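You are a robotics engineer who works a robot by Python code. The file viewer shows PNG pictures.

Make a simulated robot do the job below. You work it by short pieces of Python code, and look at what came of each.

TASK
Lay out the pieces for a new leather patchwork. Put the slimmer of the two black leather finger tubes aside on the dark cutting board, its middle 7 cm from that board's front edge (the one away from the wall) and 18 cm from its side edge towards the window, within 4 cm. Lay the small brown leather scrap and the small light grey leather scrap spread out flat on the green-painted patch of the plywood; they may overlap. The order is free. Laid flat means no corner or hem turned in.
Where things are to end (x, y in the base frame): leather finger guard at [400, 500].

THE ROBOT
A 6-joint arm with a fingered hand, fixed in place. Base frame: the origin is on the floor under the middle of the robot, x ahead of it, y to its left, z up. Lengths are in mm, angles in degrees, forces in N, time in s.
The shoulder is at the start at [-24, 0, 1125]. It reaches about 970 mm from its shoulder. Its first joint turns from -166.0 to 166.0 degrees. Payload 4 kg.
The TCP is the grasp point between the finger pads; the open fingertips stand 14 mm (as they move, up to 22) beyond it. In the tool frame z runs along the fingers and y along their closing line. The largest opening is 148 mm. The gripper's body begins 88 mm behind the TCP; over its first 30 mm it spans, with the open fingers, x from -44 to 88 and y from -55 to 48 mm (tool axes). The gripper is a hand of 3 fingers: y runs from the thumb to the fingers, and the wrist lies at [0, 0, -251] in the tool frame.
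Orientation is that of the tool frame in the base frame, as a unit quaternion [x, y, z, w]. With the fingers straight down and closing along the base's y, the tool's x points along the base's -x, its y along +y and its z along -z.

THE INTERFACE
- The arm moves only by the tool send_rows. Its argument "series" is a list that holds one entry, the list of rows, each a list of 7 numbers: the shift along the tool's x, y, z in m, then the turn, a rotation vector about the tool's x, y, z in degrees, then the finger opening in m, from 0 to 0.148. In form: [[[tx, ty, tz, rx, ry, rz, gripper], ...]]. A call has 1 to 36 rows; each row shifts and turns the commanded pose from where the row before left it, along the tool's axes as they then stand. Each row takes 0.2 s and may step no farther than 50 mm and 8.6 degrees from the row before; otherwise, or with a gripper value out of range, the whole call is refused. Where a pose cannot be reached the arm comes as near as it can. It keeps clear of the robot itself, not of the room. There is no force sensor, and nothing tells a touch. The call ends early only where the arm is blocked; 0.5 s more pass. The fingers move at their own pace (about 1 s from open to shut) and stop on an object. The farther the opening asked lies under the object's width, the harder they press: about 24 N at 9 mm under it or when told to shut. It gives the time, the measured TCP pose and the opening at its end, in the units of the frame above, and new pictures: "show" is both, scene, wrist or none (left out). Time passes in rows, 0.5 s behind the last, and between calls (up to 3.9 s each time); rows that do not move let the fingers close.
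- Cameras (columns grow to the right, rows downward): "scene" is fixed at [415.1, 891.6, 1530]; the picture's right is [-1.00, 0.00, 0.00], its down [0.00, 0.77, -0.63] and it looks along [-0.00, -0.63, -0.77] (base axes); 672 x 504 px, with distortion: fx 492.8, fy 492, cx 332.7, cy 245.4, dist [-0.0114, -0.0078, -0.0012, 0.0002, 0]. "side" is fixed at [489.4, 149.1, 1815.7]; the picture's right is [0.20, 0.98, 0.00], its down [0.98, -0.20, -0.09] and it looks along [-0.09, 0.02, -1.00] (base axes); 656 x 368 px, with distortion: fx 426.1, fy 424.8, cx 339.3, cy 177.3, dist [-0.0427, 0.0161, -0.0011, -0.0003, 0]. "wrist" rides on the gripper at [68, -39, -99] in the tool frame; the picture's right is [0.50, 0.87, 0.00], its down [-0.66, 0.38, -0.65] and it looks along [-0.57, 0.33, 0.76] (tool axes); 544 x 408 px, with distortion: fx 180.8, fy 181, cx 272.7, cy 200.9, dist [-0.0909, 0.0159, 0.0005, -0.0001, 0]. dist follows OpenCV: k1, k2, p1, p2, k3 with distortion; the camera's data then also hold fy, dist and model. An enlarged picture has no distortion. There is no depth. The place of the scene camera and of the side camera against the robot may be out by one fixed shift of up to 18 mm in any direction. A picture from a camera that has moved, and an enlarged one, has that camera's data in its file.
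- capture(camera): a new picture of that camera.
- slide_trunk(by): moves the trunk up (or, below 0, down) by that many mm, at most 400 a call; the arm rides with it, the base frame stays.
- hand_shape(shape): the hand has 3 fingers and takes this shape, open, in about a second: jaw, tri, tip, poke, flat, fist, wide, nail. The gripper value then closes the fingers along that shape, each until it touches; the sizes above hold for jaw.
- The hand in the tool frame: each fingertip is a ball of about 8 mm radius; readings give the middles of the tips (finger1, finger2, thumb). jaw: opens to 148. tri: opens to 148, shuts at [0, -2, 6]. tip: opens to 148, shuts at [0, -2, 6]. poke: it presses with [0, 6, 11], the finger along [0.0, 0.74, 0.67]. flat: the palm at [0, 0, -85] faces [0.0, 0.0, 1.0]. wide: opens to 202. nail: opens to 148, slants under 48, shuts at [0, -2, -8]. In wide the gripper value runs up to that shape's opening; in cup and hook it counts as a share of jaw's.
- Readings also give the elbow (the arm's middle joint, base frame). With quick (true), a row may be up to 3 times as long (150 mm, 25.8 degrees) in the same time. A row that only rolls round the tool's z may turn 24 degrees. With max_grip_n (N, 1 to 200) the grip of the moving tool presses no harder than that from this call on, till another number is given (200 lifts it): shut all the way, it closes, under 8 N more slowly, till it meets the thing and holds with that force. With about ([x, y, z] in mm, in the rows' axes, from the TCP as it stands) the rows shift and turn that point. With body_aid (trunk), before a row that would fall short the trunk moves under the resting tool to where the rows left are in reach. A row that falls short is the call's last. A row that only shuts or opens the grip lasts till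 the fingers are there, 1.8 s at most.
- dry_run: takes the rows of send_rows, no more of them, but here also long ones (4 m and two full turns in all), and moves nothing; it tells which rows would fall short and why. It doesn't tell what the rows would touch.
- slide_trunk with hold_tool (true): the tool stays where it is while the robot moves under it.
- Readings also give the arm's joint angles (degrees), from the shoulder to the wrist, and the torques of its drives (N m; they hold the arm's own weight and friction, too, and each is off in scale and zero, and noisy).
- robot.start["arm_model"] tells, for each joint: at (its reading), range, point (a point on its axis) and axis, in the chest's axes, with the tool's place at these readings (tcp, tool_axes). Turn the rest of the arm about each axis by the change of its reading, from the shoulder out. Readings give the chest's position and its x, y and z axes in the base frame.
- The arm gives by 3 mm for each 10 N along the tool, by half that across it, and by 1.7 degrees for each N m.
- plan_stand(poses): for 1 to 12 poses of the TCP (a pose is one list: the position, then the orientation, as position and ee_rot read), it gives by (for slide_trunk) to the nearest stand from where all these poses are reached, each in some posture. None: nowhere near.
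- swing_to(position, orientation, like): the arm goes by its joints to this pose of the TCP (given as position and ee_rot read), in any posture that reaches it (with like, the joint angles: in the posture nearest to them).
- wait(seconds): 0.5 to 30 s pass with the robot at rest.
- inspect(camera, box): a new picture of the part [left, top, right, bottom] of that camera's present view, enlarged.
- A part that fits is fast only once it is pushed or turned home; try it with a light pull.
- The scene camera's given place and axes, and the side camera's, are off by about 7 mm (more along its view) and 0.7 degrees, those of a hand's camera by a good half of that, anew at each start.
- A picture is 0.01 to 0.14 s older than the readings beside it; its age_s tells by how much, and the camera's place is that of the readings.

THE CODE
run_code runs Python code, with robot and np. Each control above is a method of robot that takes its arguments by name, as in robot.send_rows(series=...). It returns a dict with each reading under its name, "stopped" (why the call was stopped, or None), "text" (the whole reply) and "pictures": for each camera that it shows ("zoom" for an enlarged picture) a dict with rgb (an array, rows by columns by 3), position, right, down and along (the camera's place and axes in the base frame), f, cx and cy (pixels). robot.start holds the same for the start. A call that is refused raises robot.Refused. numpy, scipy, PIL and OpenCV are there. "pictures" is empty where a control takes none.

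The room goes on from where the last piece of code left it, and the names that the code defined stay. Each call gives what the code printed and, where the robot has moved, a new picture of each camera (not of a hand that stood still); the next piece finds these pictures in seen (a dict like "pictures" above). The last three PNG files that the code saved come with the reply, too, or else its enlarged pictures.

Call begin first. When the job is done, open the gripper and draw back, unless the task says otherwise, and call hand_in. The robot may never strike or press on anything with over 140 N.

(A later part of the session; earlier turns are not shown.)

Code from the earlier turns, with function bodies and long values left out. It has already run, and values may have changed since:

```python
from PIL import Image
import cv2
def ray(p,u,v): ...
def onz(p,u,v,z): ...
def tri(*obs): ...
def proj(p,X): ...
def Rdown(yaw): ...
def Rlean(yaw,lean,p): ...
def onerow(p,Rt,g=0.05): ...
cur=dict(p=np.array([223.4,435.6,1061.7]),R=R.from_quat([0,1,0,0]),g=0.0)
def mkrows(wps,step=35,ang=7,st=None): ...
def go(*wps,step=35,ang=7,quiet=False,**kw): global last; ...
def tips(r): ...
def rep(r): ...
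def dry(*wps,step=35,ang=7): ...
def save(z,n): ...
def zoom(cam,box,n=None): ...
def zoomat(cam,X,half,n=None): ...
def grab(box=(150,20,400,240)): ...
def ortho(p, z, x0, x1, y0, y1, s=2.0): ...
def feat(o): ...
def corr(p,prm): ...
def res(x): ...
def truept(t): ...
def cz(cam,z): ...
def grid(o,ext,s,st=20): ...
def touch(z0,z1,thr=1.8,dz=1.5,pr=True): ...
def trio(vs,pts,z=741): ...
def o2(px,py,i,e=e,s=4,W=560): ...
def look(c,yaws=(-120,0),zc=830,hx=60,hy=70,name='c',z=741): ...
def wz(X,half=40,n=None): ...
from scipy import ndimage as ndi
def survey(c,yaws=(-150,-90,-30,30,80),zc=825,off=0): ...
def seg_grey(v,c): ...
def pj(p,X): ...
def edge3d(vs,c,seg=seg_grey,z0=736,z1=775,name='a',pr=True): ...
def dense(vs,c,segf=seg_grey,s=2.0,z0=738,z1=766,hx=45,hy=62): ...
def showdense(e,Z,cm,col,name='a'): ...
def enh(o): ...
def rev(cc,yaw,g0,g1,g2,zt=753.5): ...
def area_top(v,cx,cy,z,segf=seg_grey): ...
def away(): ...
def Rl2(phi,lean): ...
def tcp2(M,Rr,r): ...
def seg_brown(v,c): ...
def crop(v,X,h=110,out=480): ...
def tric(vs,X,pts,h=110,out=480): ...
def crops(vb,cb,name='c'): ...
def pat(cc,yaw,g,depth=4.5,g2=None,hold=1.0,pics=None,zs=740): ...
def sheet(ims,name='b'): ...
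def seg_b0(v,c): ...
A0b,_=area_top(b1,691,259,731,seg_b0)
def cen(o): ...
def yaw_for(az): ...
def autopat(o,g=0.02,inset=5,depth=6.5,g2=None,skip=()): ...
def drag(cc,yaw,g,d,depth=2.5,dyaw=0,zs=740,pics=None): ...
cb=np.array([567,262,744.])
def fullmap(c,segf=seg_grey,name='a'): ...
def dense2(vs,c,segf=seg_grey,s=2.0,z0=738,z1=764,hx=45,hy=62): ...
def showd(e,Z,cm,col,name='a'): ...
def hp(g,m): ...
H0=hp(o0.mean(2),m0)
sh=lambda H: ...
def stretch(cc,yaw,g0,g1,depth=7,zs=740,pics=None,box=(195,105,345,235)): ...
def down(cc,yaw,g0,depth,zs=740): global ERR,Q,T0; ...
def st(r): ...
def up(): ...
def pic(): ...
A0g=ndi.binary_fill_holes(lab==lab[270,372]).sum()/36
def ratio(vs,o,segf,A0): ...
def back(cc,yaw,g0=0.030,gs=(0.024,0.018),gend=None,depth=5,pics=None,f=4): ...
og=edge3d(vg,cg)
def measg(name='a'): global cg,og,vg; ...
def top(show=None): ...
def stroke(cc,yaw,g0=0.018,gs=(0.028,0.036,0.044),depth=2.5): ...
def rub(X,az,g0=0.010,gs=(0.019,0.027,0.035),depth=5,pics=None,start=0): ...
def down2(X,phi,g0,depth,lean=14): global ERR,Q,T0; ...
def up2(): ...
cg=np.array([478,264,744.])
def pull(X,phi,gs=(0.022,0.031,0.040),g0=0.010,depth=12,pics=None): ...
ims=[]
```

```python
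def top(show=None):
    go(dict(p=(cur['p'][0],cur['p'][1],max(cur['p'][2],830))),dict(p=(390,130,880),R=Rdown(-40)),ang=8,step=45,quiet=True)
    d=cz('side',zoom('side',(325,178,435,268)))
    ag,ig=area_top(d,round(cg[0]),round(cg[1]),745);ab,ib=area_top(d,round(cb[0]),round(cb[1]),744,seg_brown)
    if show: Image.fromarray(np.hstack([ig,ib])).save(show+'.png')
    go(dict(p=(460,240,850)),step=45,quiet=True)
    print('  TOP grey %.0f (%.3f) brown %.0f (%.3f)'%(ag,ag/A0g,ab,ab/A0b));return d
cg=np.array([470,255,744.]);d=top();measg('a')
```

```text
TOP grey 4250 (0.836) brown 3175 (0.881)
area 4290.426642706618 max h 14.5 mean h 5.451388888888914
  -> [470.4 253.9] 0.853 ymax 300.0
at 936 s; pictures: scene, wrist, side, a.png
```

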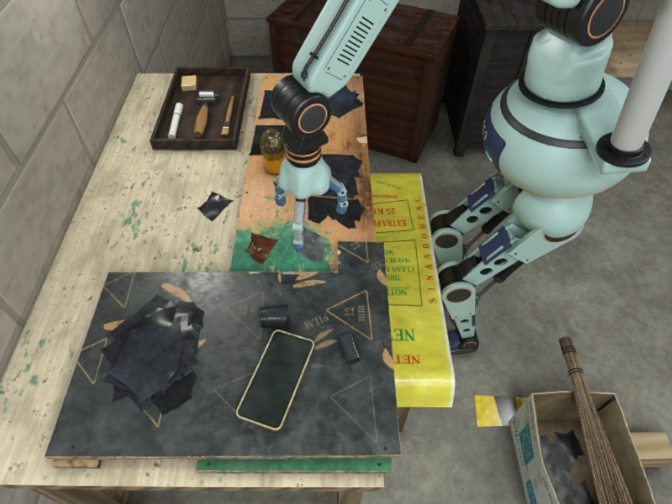

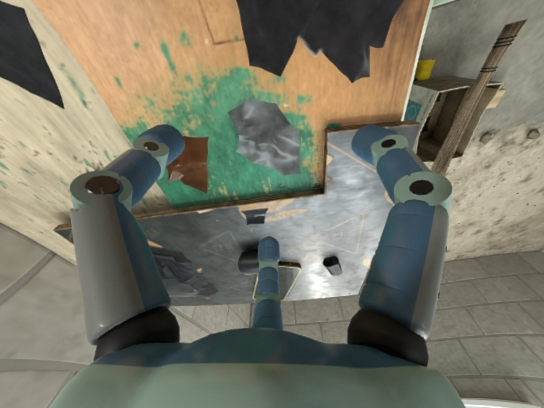

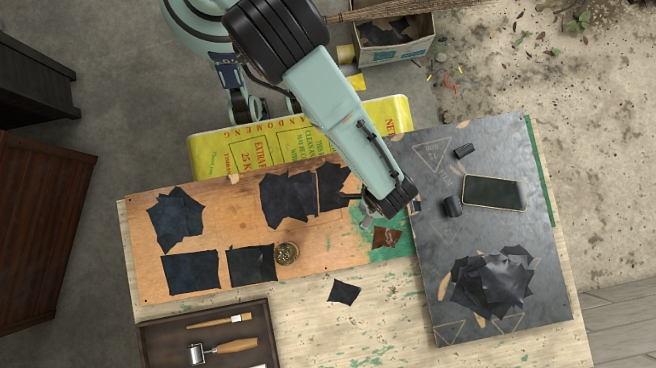

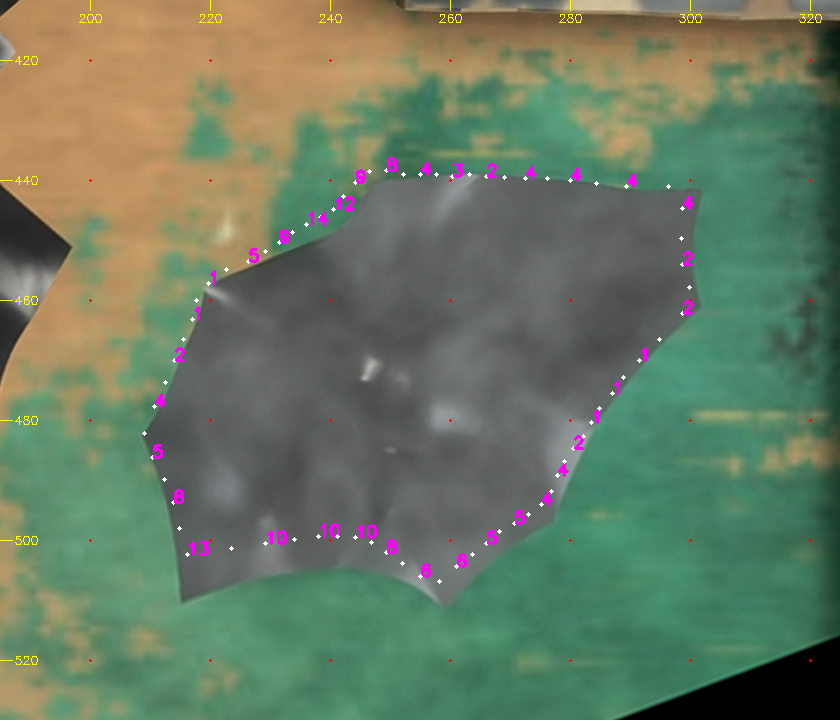

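```python
outs=[]
e1=(434,514,205,305)
for yaw in (20,-60,-120):
    go(dict(p=(472,254,800),R=Rdown(yaw),g=0.12),ang=8.4,quiet=True,max_grip_n=200);robot.wait(seconds=0.5)
    z=wz((474,254,746),62)
    o_=ortho(z,746,*e1,s=6).astype(np.float32).mean(2);m=ortho(dict(z,rgb=(seg_grey(z,cg)*255).astype(np.uint8)),746,*e1,s=6)>200
    H=hp(o_+5,ndi.binary_erosion(m,iterations=3));outs.append(grid(np.dstack([np.clip(128+H*1500,0,255).astype(np.uint8)]*3),e1,6,10))
# the first picture, turned to match
Mr=cv2.getRotationMatrix2D((330,270),27,1);Mr[:,2]+=[-30,-30]
outs.append(np.dstack([np.clip(128+cv2.warpAffine(H0,Mr,(600,480))*1800,0,255).astype(np.uint8)]*3))
Image.fromarray(np.vstack([np.hstack(outs[:2]),np.hstack(outs[2:])])).save('a.png')
```

```text
at 942 s; pictures: scene, wrist, side, a.png
```

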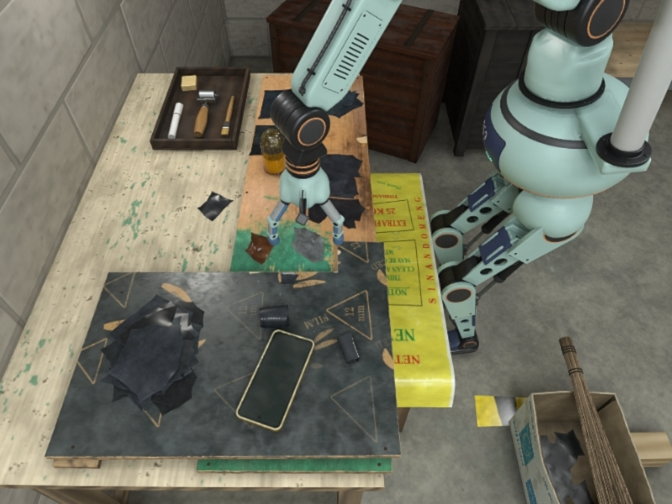

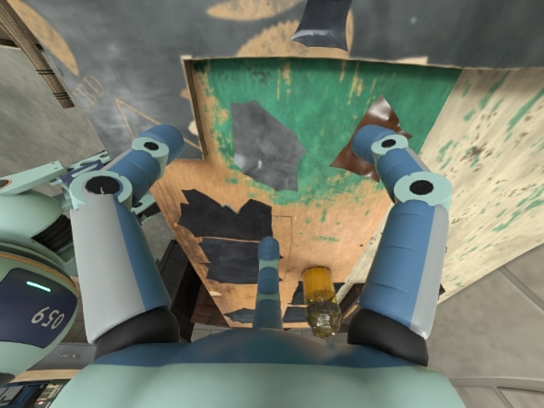

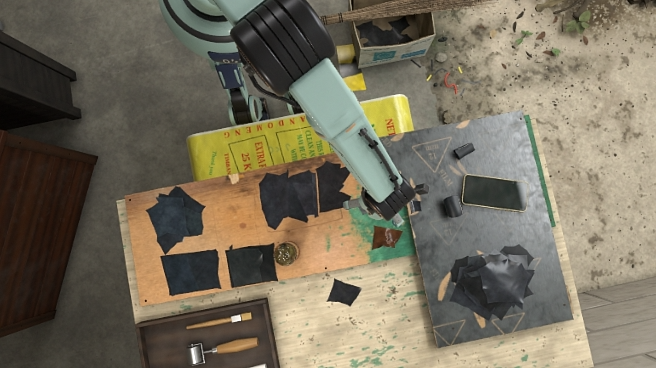

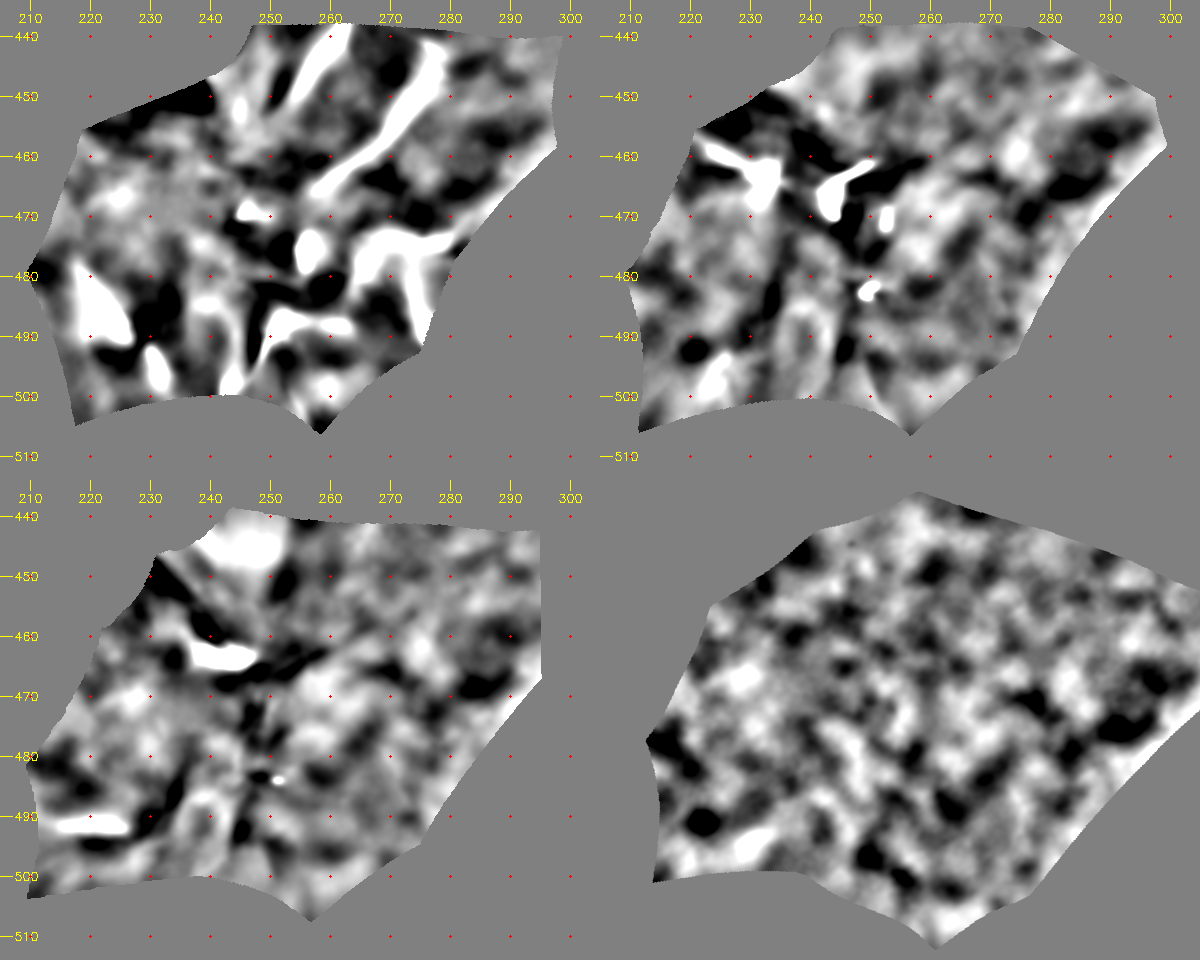

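```python
ims=[]
down((475,251),-15,0.018,20);ims.append(pic())
for g in (0.029,0.038,0.047):
    r=go(dict(g=g),quiet=True);st(r);ims.append(pic())
up();sheet(ims,'c');d=top('b')
```

```text
g 0.018 gap 19.6 F~41 r [16.8 17.7 16.7] z [747.6 748.1 749.3]
g 0.029 gap 31.2 F~36 r [18.6 18.2 17.9] z [751.5 751.3 750.8]
g 0.038 gap 36.8 F~32 r [18.7 18.4 19. ] z [749.3 750.1 748.8]
g 0.047 gap 45.6 F~39 r [25.1 27.6 25.6] z [749.3 748.9 749.5]
  TOP grey 4209 (0.828) brown 3175 (0.881)
at 960 s; pictures: scene, wrist, side, c.png, b.png
```

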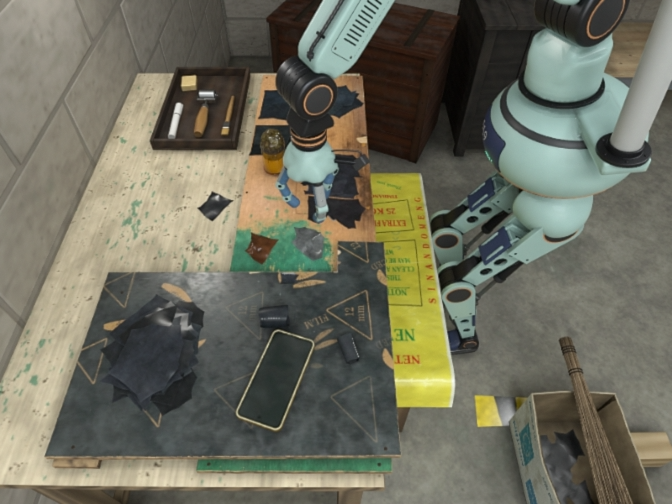

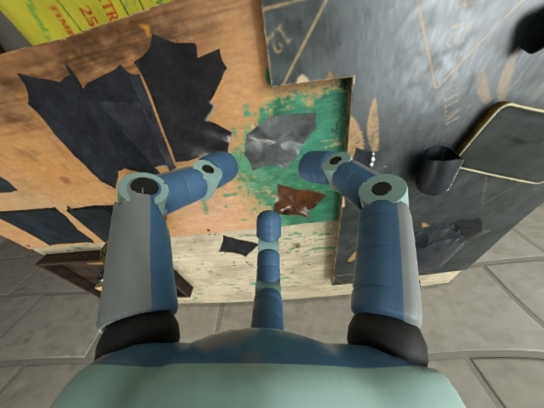

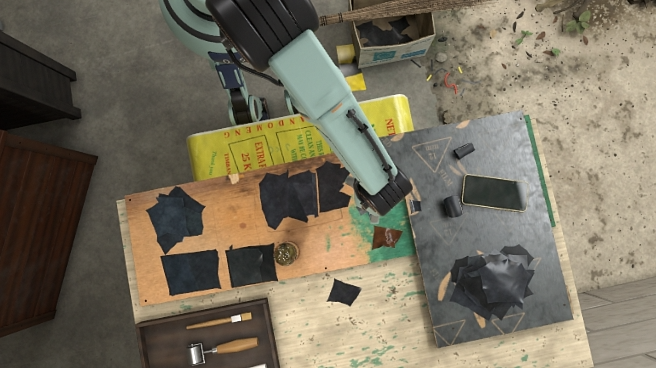

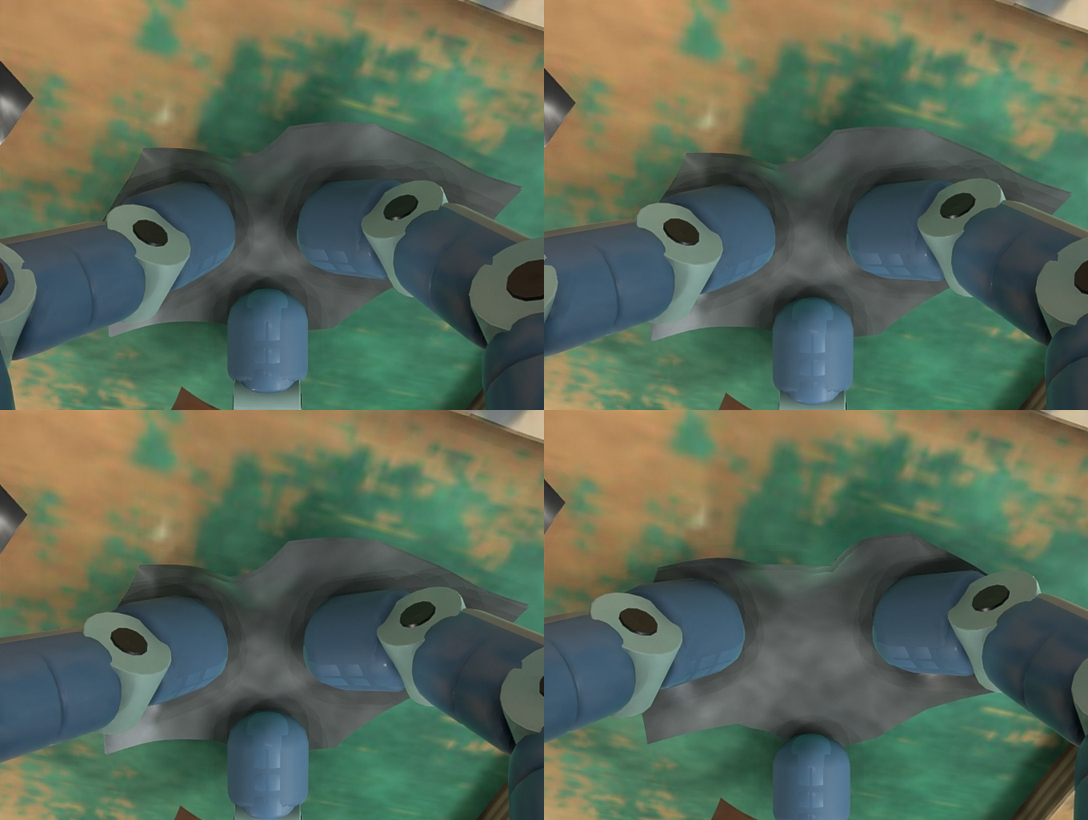

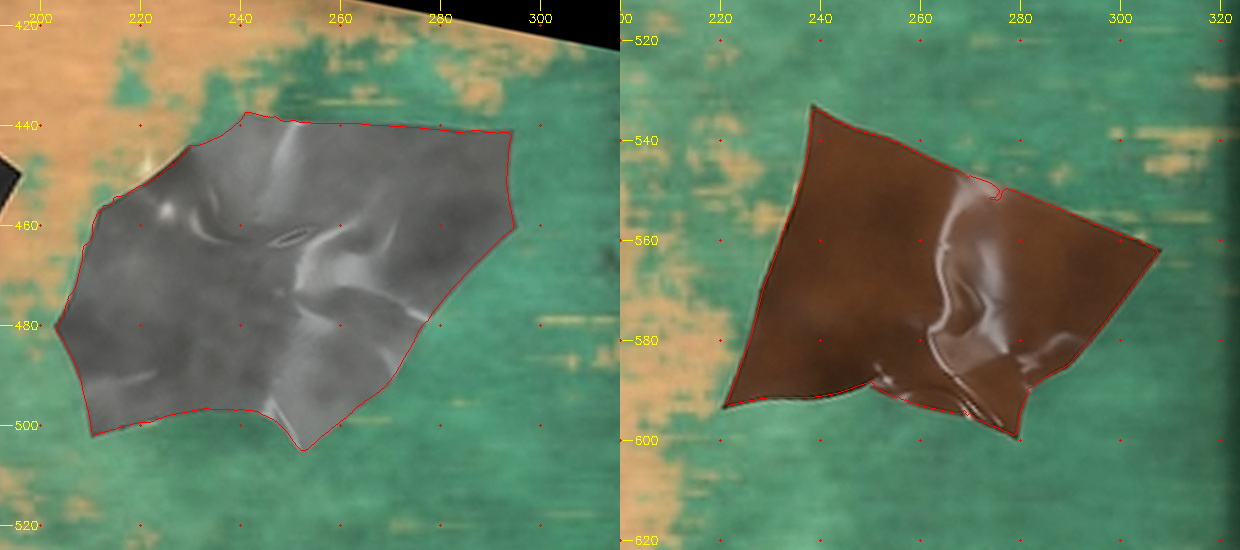

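```python
drag((468,247),-33,0.028,np.array([12,16]),depth=2.5)
cg=np.array([480,263,744.]);top();measg('a')
back(tuple(cg[:2]+[1.5,-1]),-33,gend=0.034)
top();measg('b')
```

```text
drag F~5 [470.6 282.7 749.2 500.7 260.6 750.2 467.7 244.3 750.3]
  TOP grey 4225 (0.831) brown 3176 (0.881)
area 4202.802437841892 max h 12.5 mean h 5.868055555555543
  -> [480.9 264.6] 0.833 ymax 312.0
g 0.03 gap 31.0 F~13 r [22.4 23.2 22.6] z [750.  750.7 750. ]
g 0.024 gap 32.3 F~9 r [19.5 19.5 20.8] z [749.1 748.8 749.3]
g 0.018 gap 31.2 F~8 r [19.  17.9 20.8] z [748.1 748.5 749.2]
g 0.034 gap 31.4 F~10 r [20.7 22.8 22.1] z [750.8 750.6 750.8]
  TOP grey 4232 (0.833) brown 3175 (0.881)
area 4240.4972965801135 max h 13.0 mean h 5.215277777777828
  -> [480.3 266. ] 0.835 ymax 313.0
at 1003 s; pictures: scene, wrist, side, a.png, b.png
```

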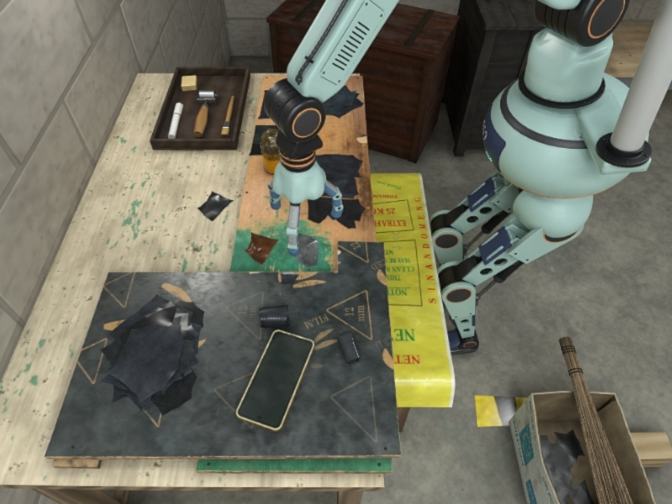

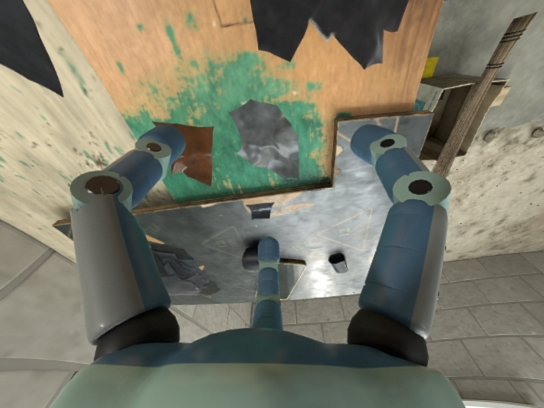

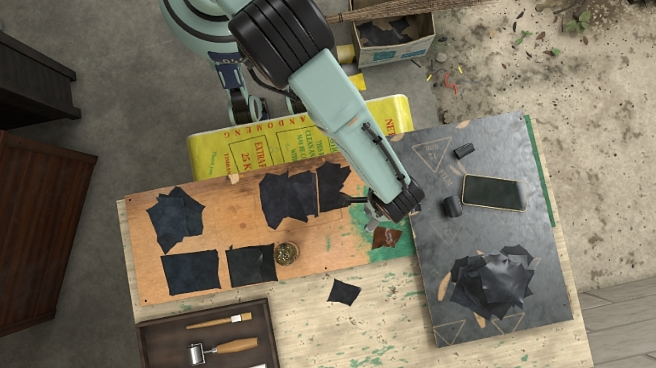

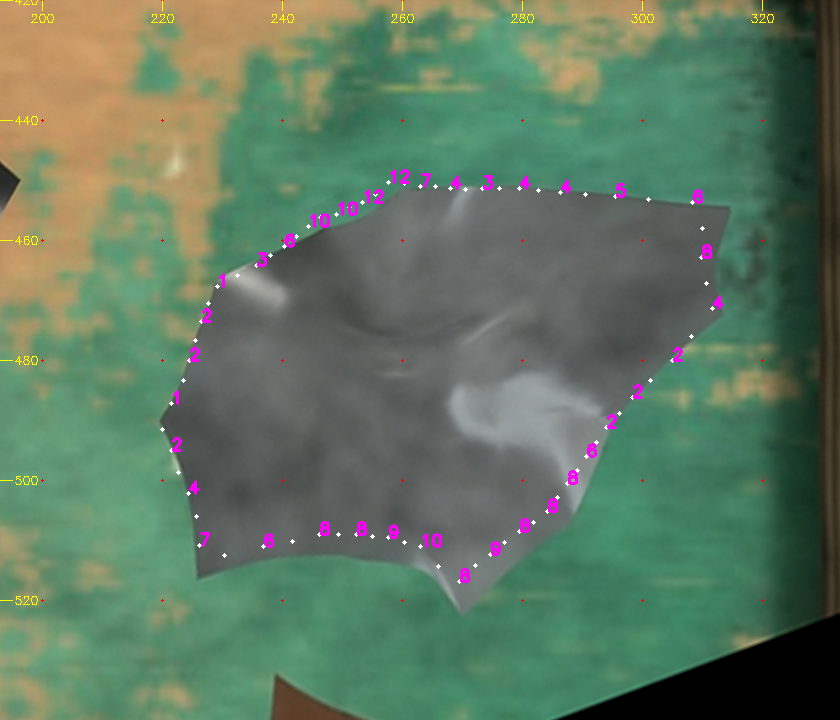

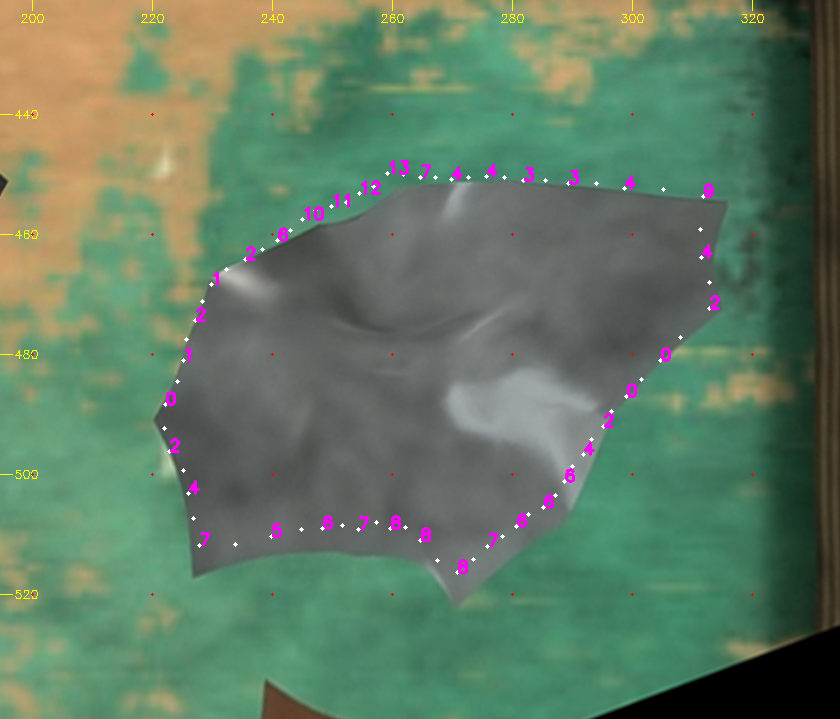

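```python
def loosen(X,phi,g0=0.032,g1=0.022,f=8,lean=25,depth=4,pics=None):
    down2(X,phi,g0,depth,lean=lean)
    Rr=cur['R'];M=np.array([X[0],X[1],749.-depth])
    if pics is not None: pics.append(pic())
    r=go(dict(p=tcp2(M,Rr,15)-ERR,g=g1,n=2),quiet=True,max_grip_n=f);st(r)
    if pics is not None: pics.append(pic())
    return Rr,M
ims=[]
Rr,M=loosen((482,263),-60,pics=ims);ims.append(zoomat('scene',(482,263,750),36)['rgb'][48:458,64:608]);sheet(ims,'c')
```

```text
g 0.032 gap 33.2 F~10 r [24.  23.8 23.2] z [750.9 764.9 750.7]
g 0.022 gap 23.4 F~5 r [11.9 12.6 13.5] z [749.5 756.3 747.5]
at 1012 s; pictures: scene, wrist, side, c.png
```

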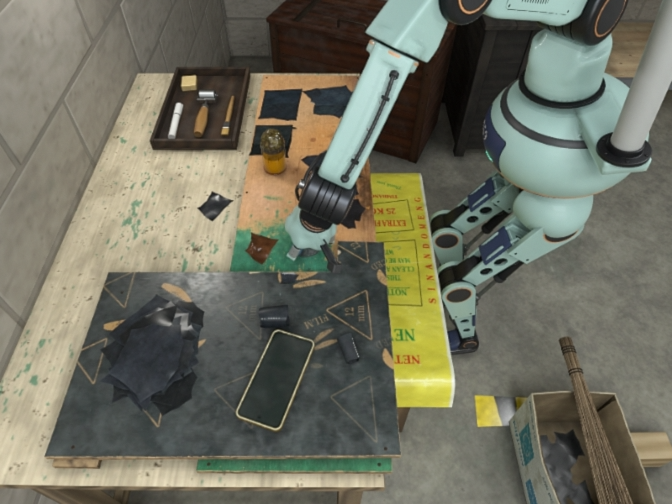

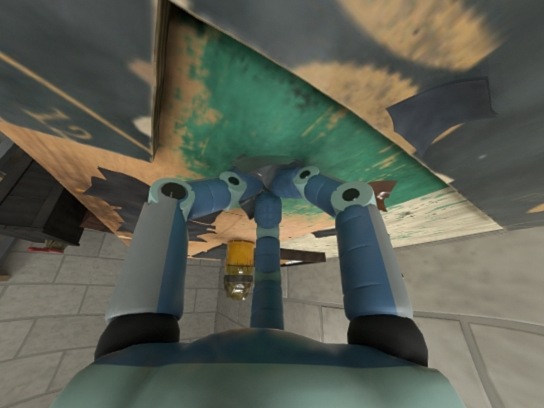

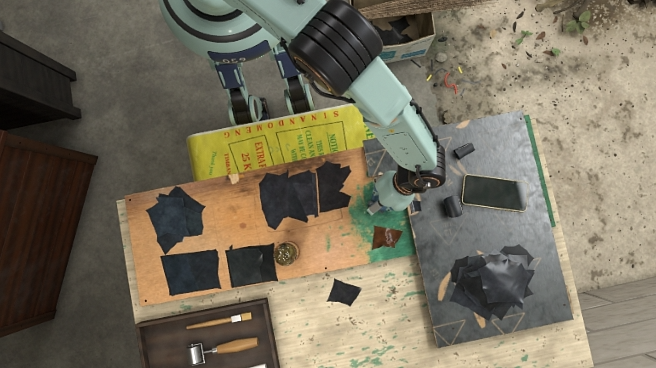

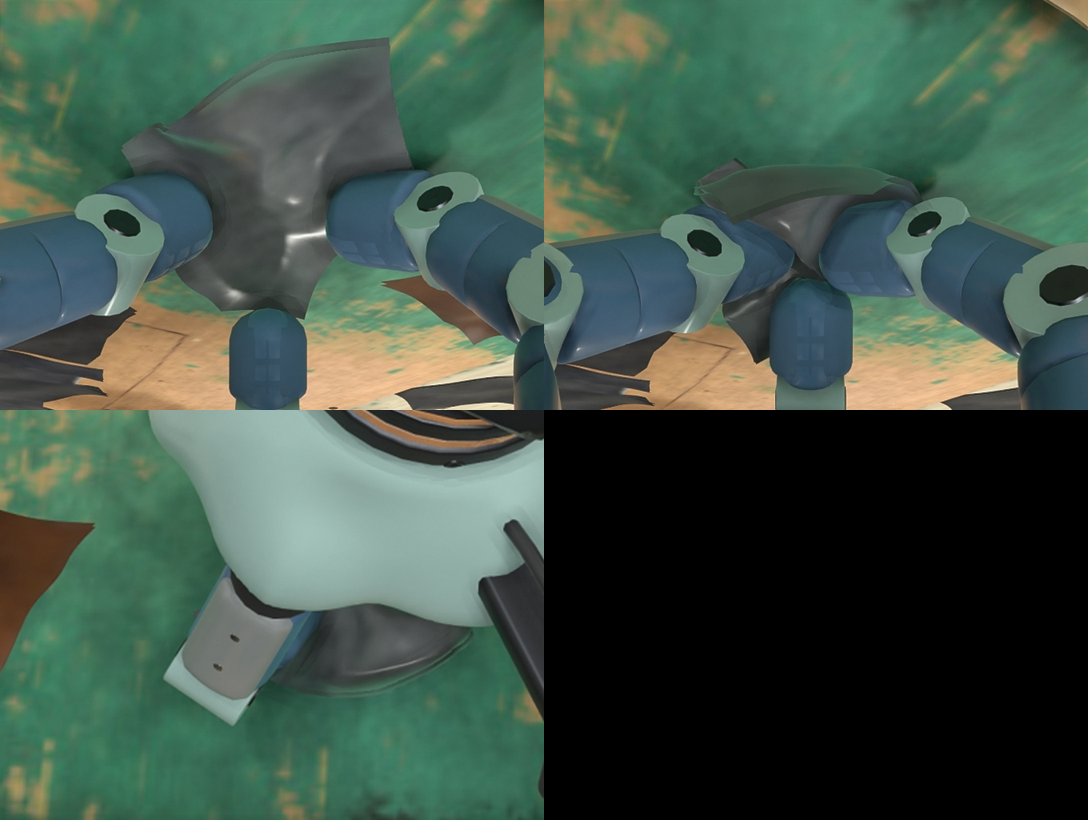

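```python
ims=[]
r=go(dict(p=tcp2(M,Rr,21)-ERR,g=0.030,n=2),quiet=True,max_grip_n=1);st(r);ims.append(pic())
r=go(dict(p=tcp2(M,Rr,26)-ERR,g=0.038,n=2),quiet=True);st(r);ims.append(pic())
go(dict(p=cur['p']+[0,0,14],step=3),dict(p=cur['p']+[0,0,55],step=10),quiet=True);sheet(ims,'c')
top();measg('a')
```

```text
g 0.03 gap 30.6 F~9 r [19.9 22.5 18. ] z [750.4 760.6 749.5]
g 0.038 gap 40.6 F~15 r [28.7 25.9 26.5] z [751.5 767.6 751.4]
  TOP grey 3827 (0.753) brown 3175 (0.880)
area 3830.2116375965998 max h 22.5 mean h 6.111111111111086
  -> [485.5 273.7] 0.774 ymax 316.0
at 1030 s; pictures: scene, wrist, side, c.png, a.png
```

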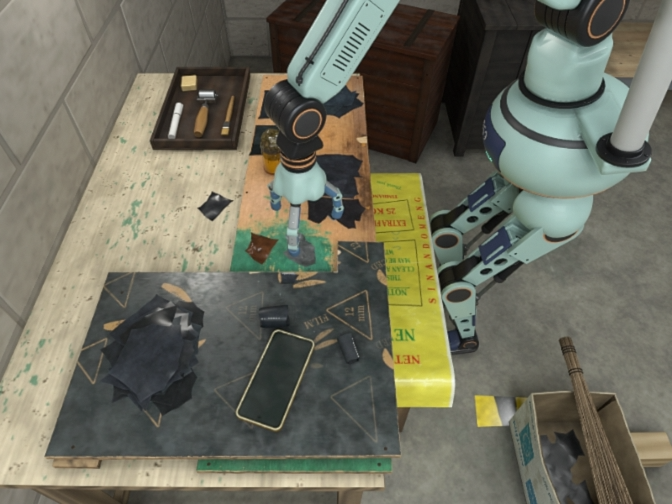

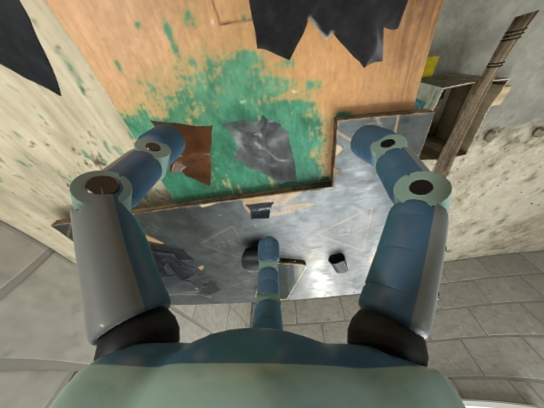

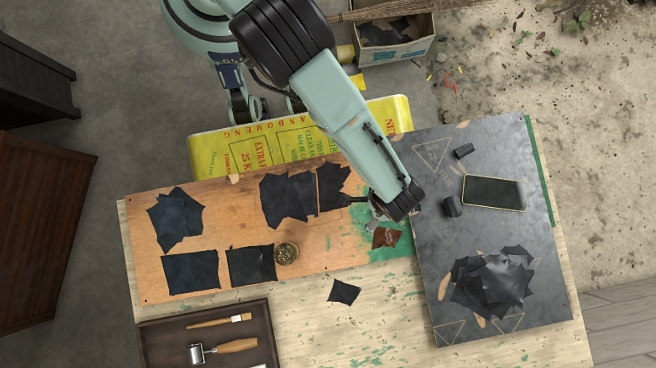

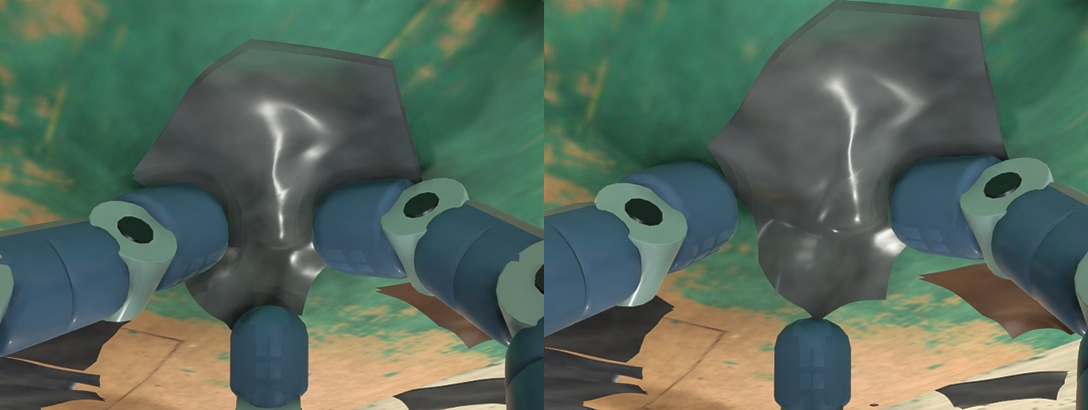

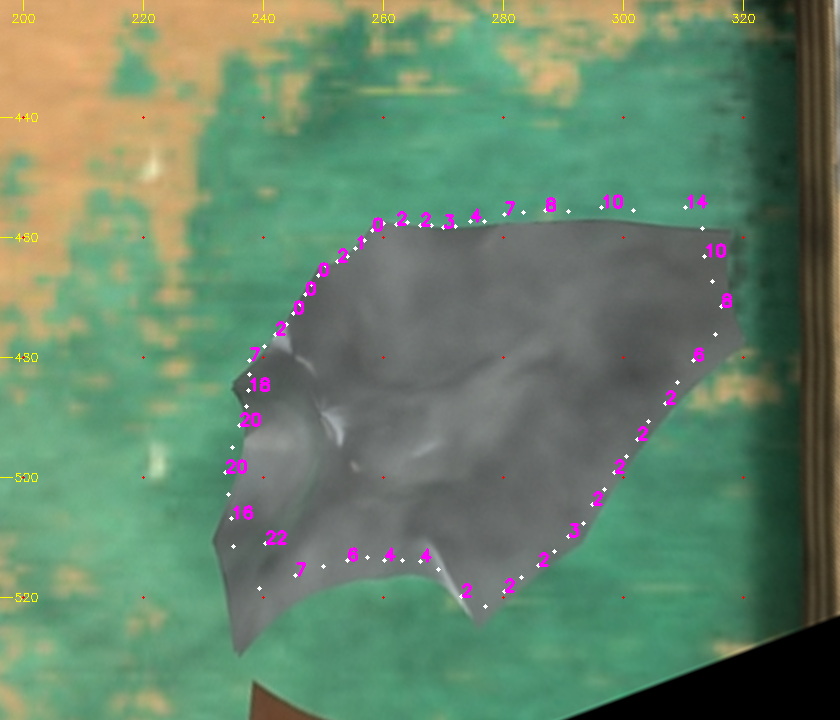

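```python
ims=[]
down((489,269),round(yaw_for(268)),0.018,4.5);ims.append(pic())
for g in (0.028,0.036,0.044):
    r=go(dict(g=g),quiet=True);st(r)
ims.append(pic());up();sheet(ims,'c')
cg=np.array([486,270,744.]);top();measg('a')
```

```text
g 0.018 gap 18.5 F~6 r [17.7 17.8 17.8] z [749.3 748.6 749.3]
g 0.028 gap 32.1 F~4 r [21.5 19.4 20.3] z [749.8 749.1 749.6]
g 0.036 gap 35.0 F~6 r [21.3 22.  24. ] z [750.1 749.6 750.1]
g 0.044 gap 47.3 F~7 r [30.3 31.6 31.3] z [748.7 748.9 749.6]
  TOP grey 4081 (0.803) brown 3176 (0.881)
area 4046.5539800301194 max h 18.0 mean h 7.034722222222172
  -> [489.3 269.9] 0.775 ymax 315.0
at 1054 s; pictures: scene, wrist, side, c.png, a.png
```

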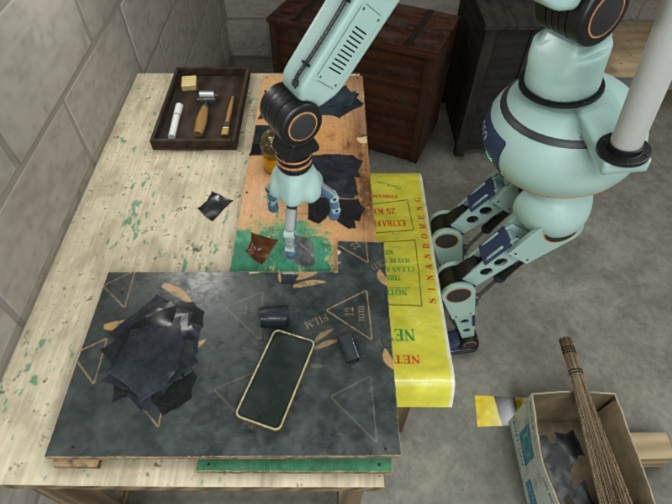

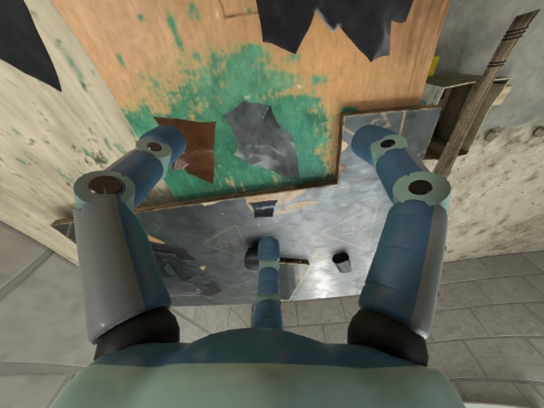

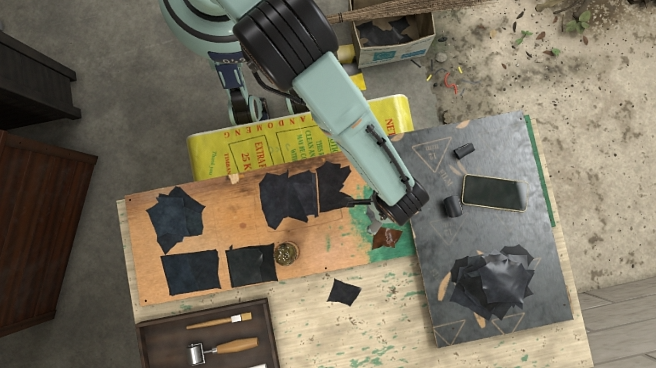

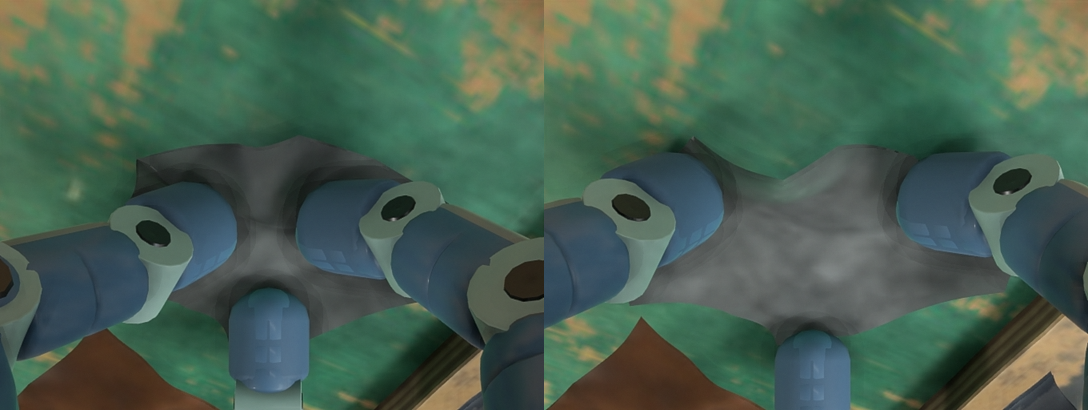

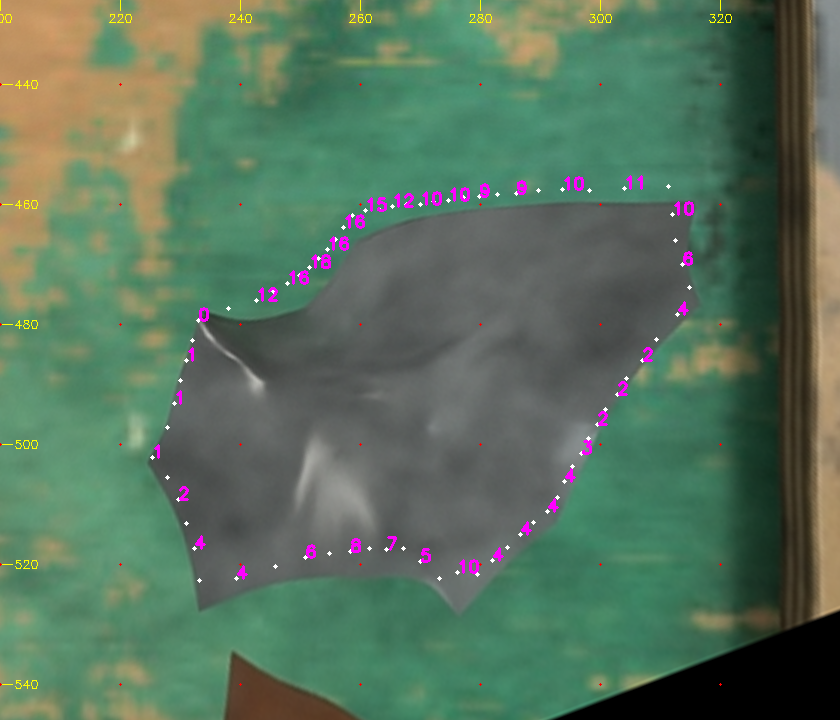

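```python
drag((489,268),-33,0.026,np.array([-20,-20]),depth=2.5)
def locate(segf=seg_grey):
    global cg
    d=top();e=(cg[0]-60,cg[0]+60,cg[1]-70,cg[1]+70);o_=ortho(d,745,*e,s=4)
    vv_=dict(rgb=o_,position=np.array([cg[0],cg[1],1745.]),right=np.array([0,1.,0]),down=np.array([1.,0,0]),along=np.array([0,0,-1.]),f=4000,cx=280,cy=240)
    m=segf(vv_,(cg[0],cg[1],745));i,j=np.where(m);cg=np.array([e[0]+i.mean()/4,e[2]+j.mean()/4,744.]);print('  at',cg[:2],'y',e[2]+j.min()/4,e[2]+j.max()/4,'x',e[0]+i.min()/4,e[0]+i.max()/4);return m.sum()/16/A0g
cg=np.array([469,250,744.]);locate()
ims=[]
pull(cg[:2]+[1,-4],-60,gs=(0.022,0.031,0.040),depth=14,pics=ims);sheet(ims,'c')
cg=cg+[8,8,0];locate();measg('a')
```

```text
drag F~8 [460.7 266.3 749.7 491.8 248.1 750.6 459.9 230.1 749.1]
  TOP grey 4141 (0.815) brown 3175 (0.881)
  at [468.4 248.9] y 206.5 293.25 x 434.0 504.75
g 0.01 gap 10.4 F~29 r [11.9 12.6 11.3] z [750.  753.6 751.1]
g 0.022 gap 23.3 F~28 r [13.8 18.4 14. ] z [750.4 753.  749.7]
g 0.031 gap 32.5 F~31 r [18.2 22.9 19. ] z [750.3 755.6 750.9]
g 0.04 gap 40.1 F~32 r [22.6 28.7 22.7] z [749.7 757.2 750.3]
  TOP grey 3816 (0.751) brown 3176 (0.881)
  at [450.3 253.4] y 213.1585523237385 326.6585523237385 x 416.42142382756487 491.17142382756487
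area 3876.0991361523047 max h 21.5 mean h 7.291666666666629
  -> [453.8 248.8] 0.823 ymax 289.0
at 1091 s; pictures: scene, wrist, side, c.png, a.png
```

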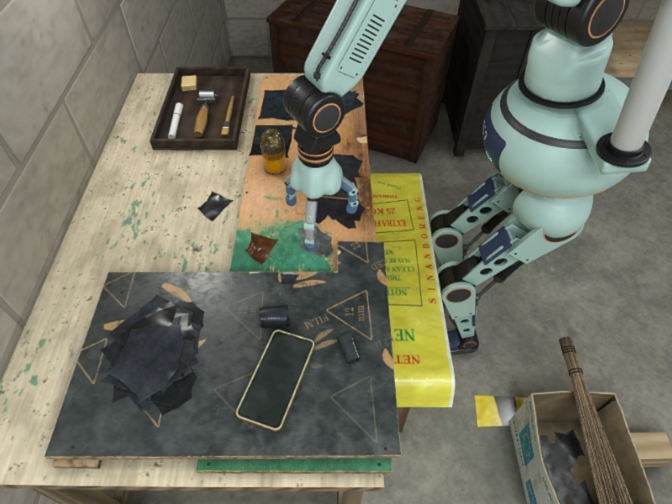

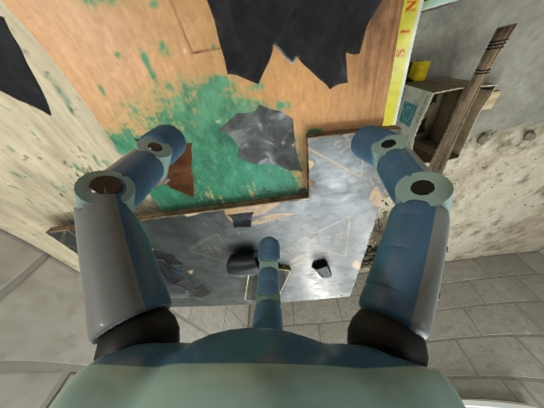

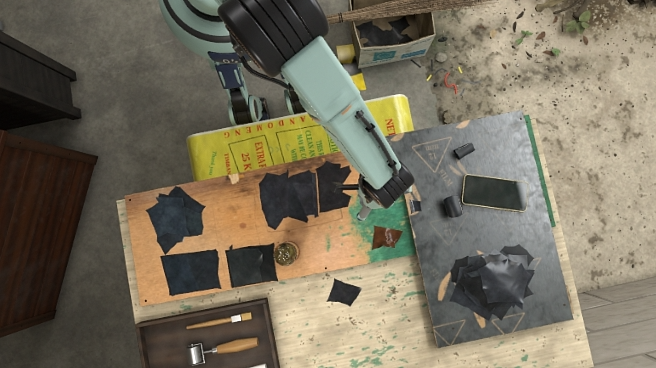

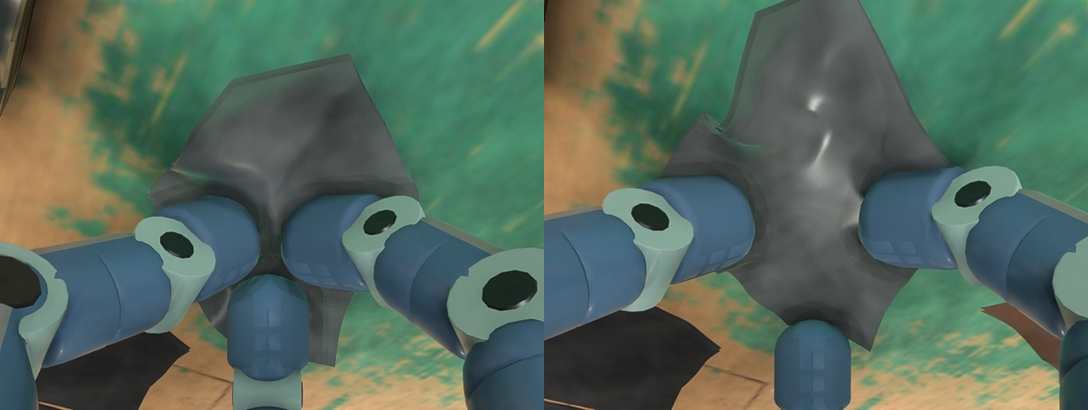

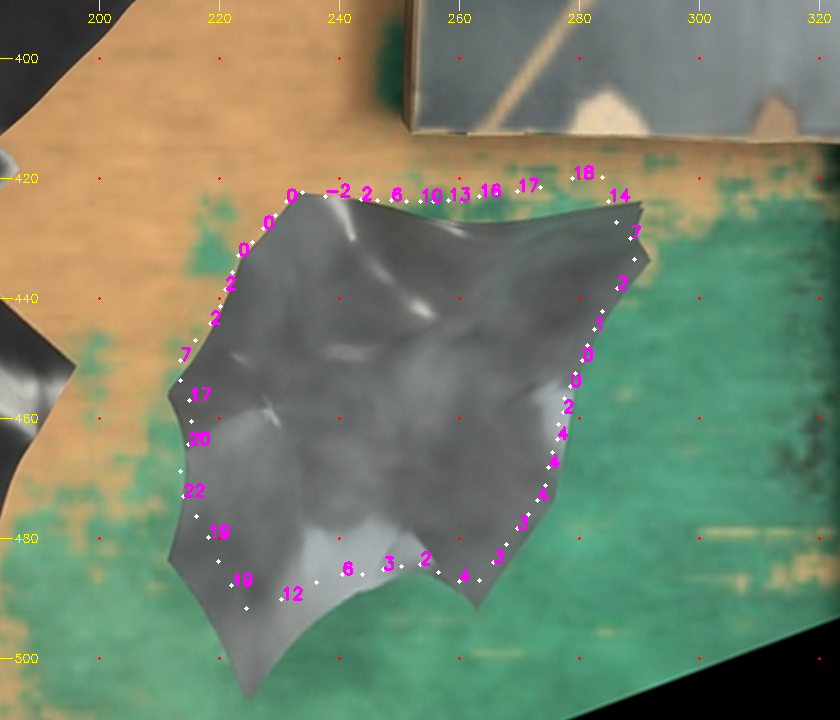

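```python
import io,contextlib
def quietly(f,*a,**k):
    with contextlib.redirect_stdout(io.StringIO()): return f(*a,**k)
def state(name='a'):
    t=quietly(locate);quietly(measg,name)
    h=og[:,2]-740;k=ndi.uniform_filter1d(h,5,mode='wrap').argmax();d=og[k,:2]-cg[:2];az=np.degrees(np.arctan2(d[1],d[0]))%360
    print('top %.3f poly %.3f hmax %.0f hmean %.1f at %s high az %.0f'%(t,cv2.contourArea(og[:,:2].astype(np.float32))/A0g,np.sort(h)[-3],h.mean(),cg[:2],az));return t,az,np.sort(h)[-3]
def recentre(yaw,tgt=(480,265),tol=9):
    d=np.array(tgt)-cg[:2]
    if np.linalg.norm(d)>tol:
        quietly(drag,tuple(cg[:2]),yaw,0.028,d,depth=2.5);cg[:2]=tgt
recentre(round(yaw_for(275)));t,az,hm=state()
for i in range(3):
    quietly(stroke,tuple(cg[:2]),round(yaw_for(az)),0.018,(0.028,0.036,0.044),3.5);t,az,hm=state()
```

```text
top 0.776 poly 0.770 hmax 18 hmean 6.6 at [480.2 266. ] high az 313
top 0.786 poly 0.785 hmax 18 hmean 7.0 at [475.4 262.1] high az 319
top 0.790 poly 0.787 hmax 17 hmean 6.6 at [473.8 262.2] high az 319
top 0.790 poly 0.792 hmax 17 hmean 6.8 at [473.4 260.5] high az 140
at 1188 s; pictures: scene, wrist, side, a.png
```

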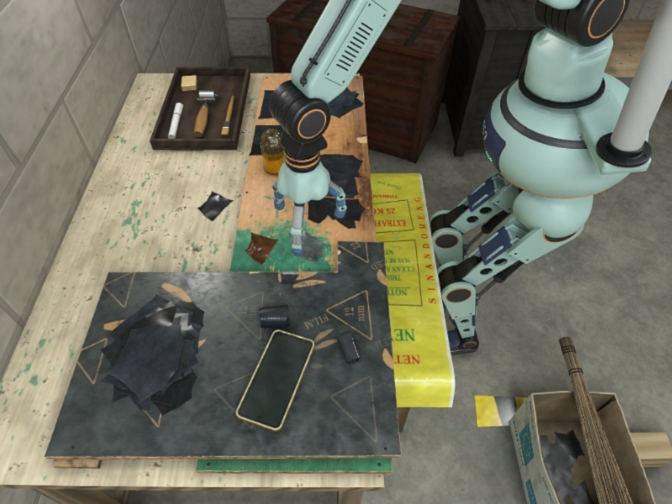

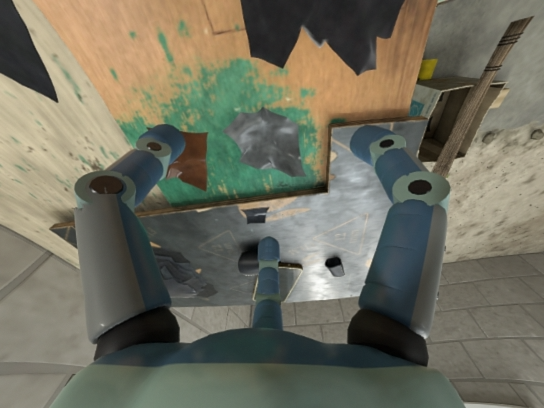

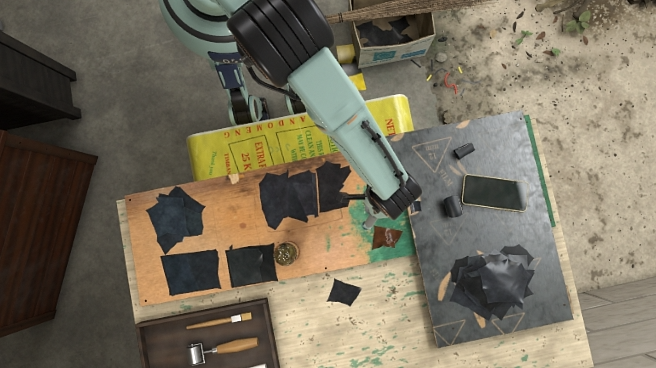

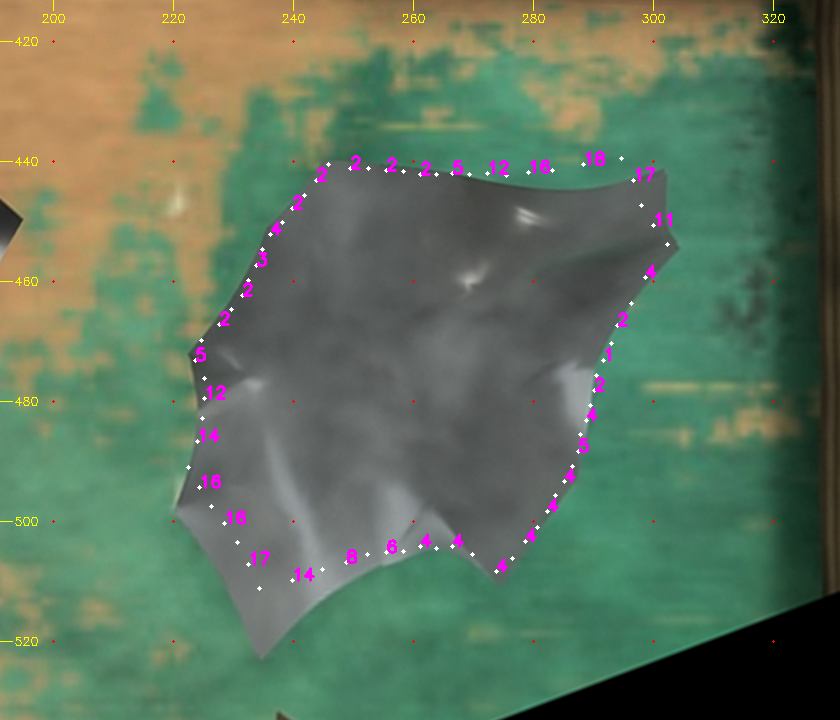

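```python
ims=[]
pull(cg[:2]+[3,0],48,gs=(0.022,0.031,0.040,0.050,0.058),depth=11,pics=ims);sheet(ims,'c')
cg=cg+[-3,-5,0];t,az,hm=state()
```

```text
g 0.01 gap 11.9 F~22 r [13.3 12.7 12.3] z [750.3 754.5 750. ]
g 0.022 gap 24.4 F~20 r [13.6 18.3 14.6] z [749.4 753.  750.2]
g 0.031 gap 29.4 F~18 r [15.9 22.7 14.9] z [750.2 754.1 749.5]
g 0.04 gap 44.5 F~27 r [24.2 26.9 27.1] z [748.7 757.  749.6]
g 0.05 gap 47.4 F~24 r [24.1 33.1 25.9] z [749.2 757.8 749.9]
g 0.058 gap 55.1 F~30 r [30.7 37.1 31.9] z [750.2 760.9 750.6]
top 0.810 poly 0.810 hmax 14 hmean 5.9 at [486.8 239.1] high az 50
at 1216 s; pictures: scene, wrist, side, c.png, a.png
```

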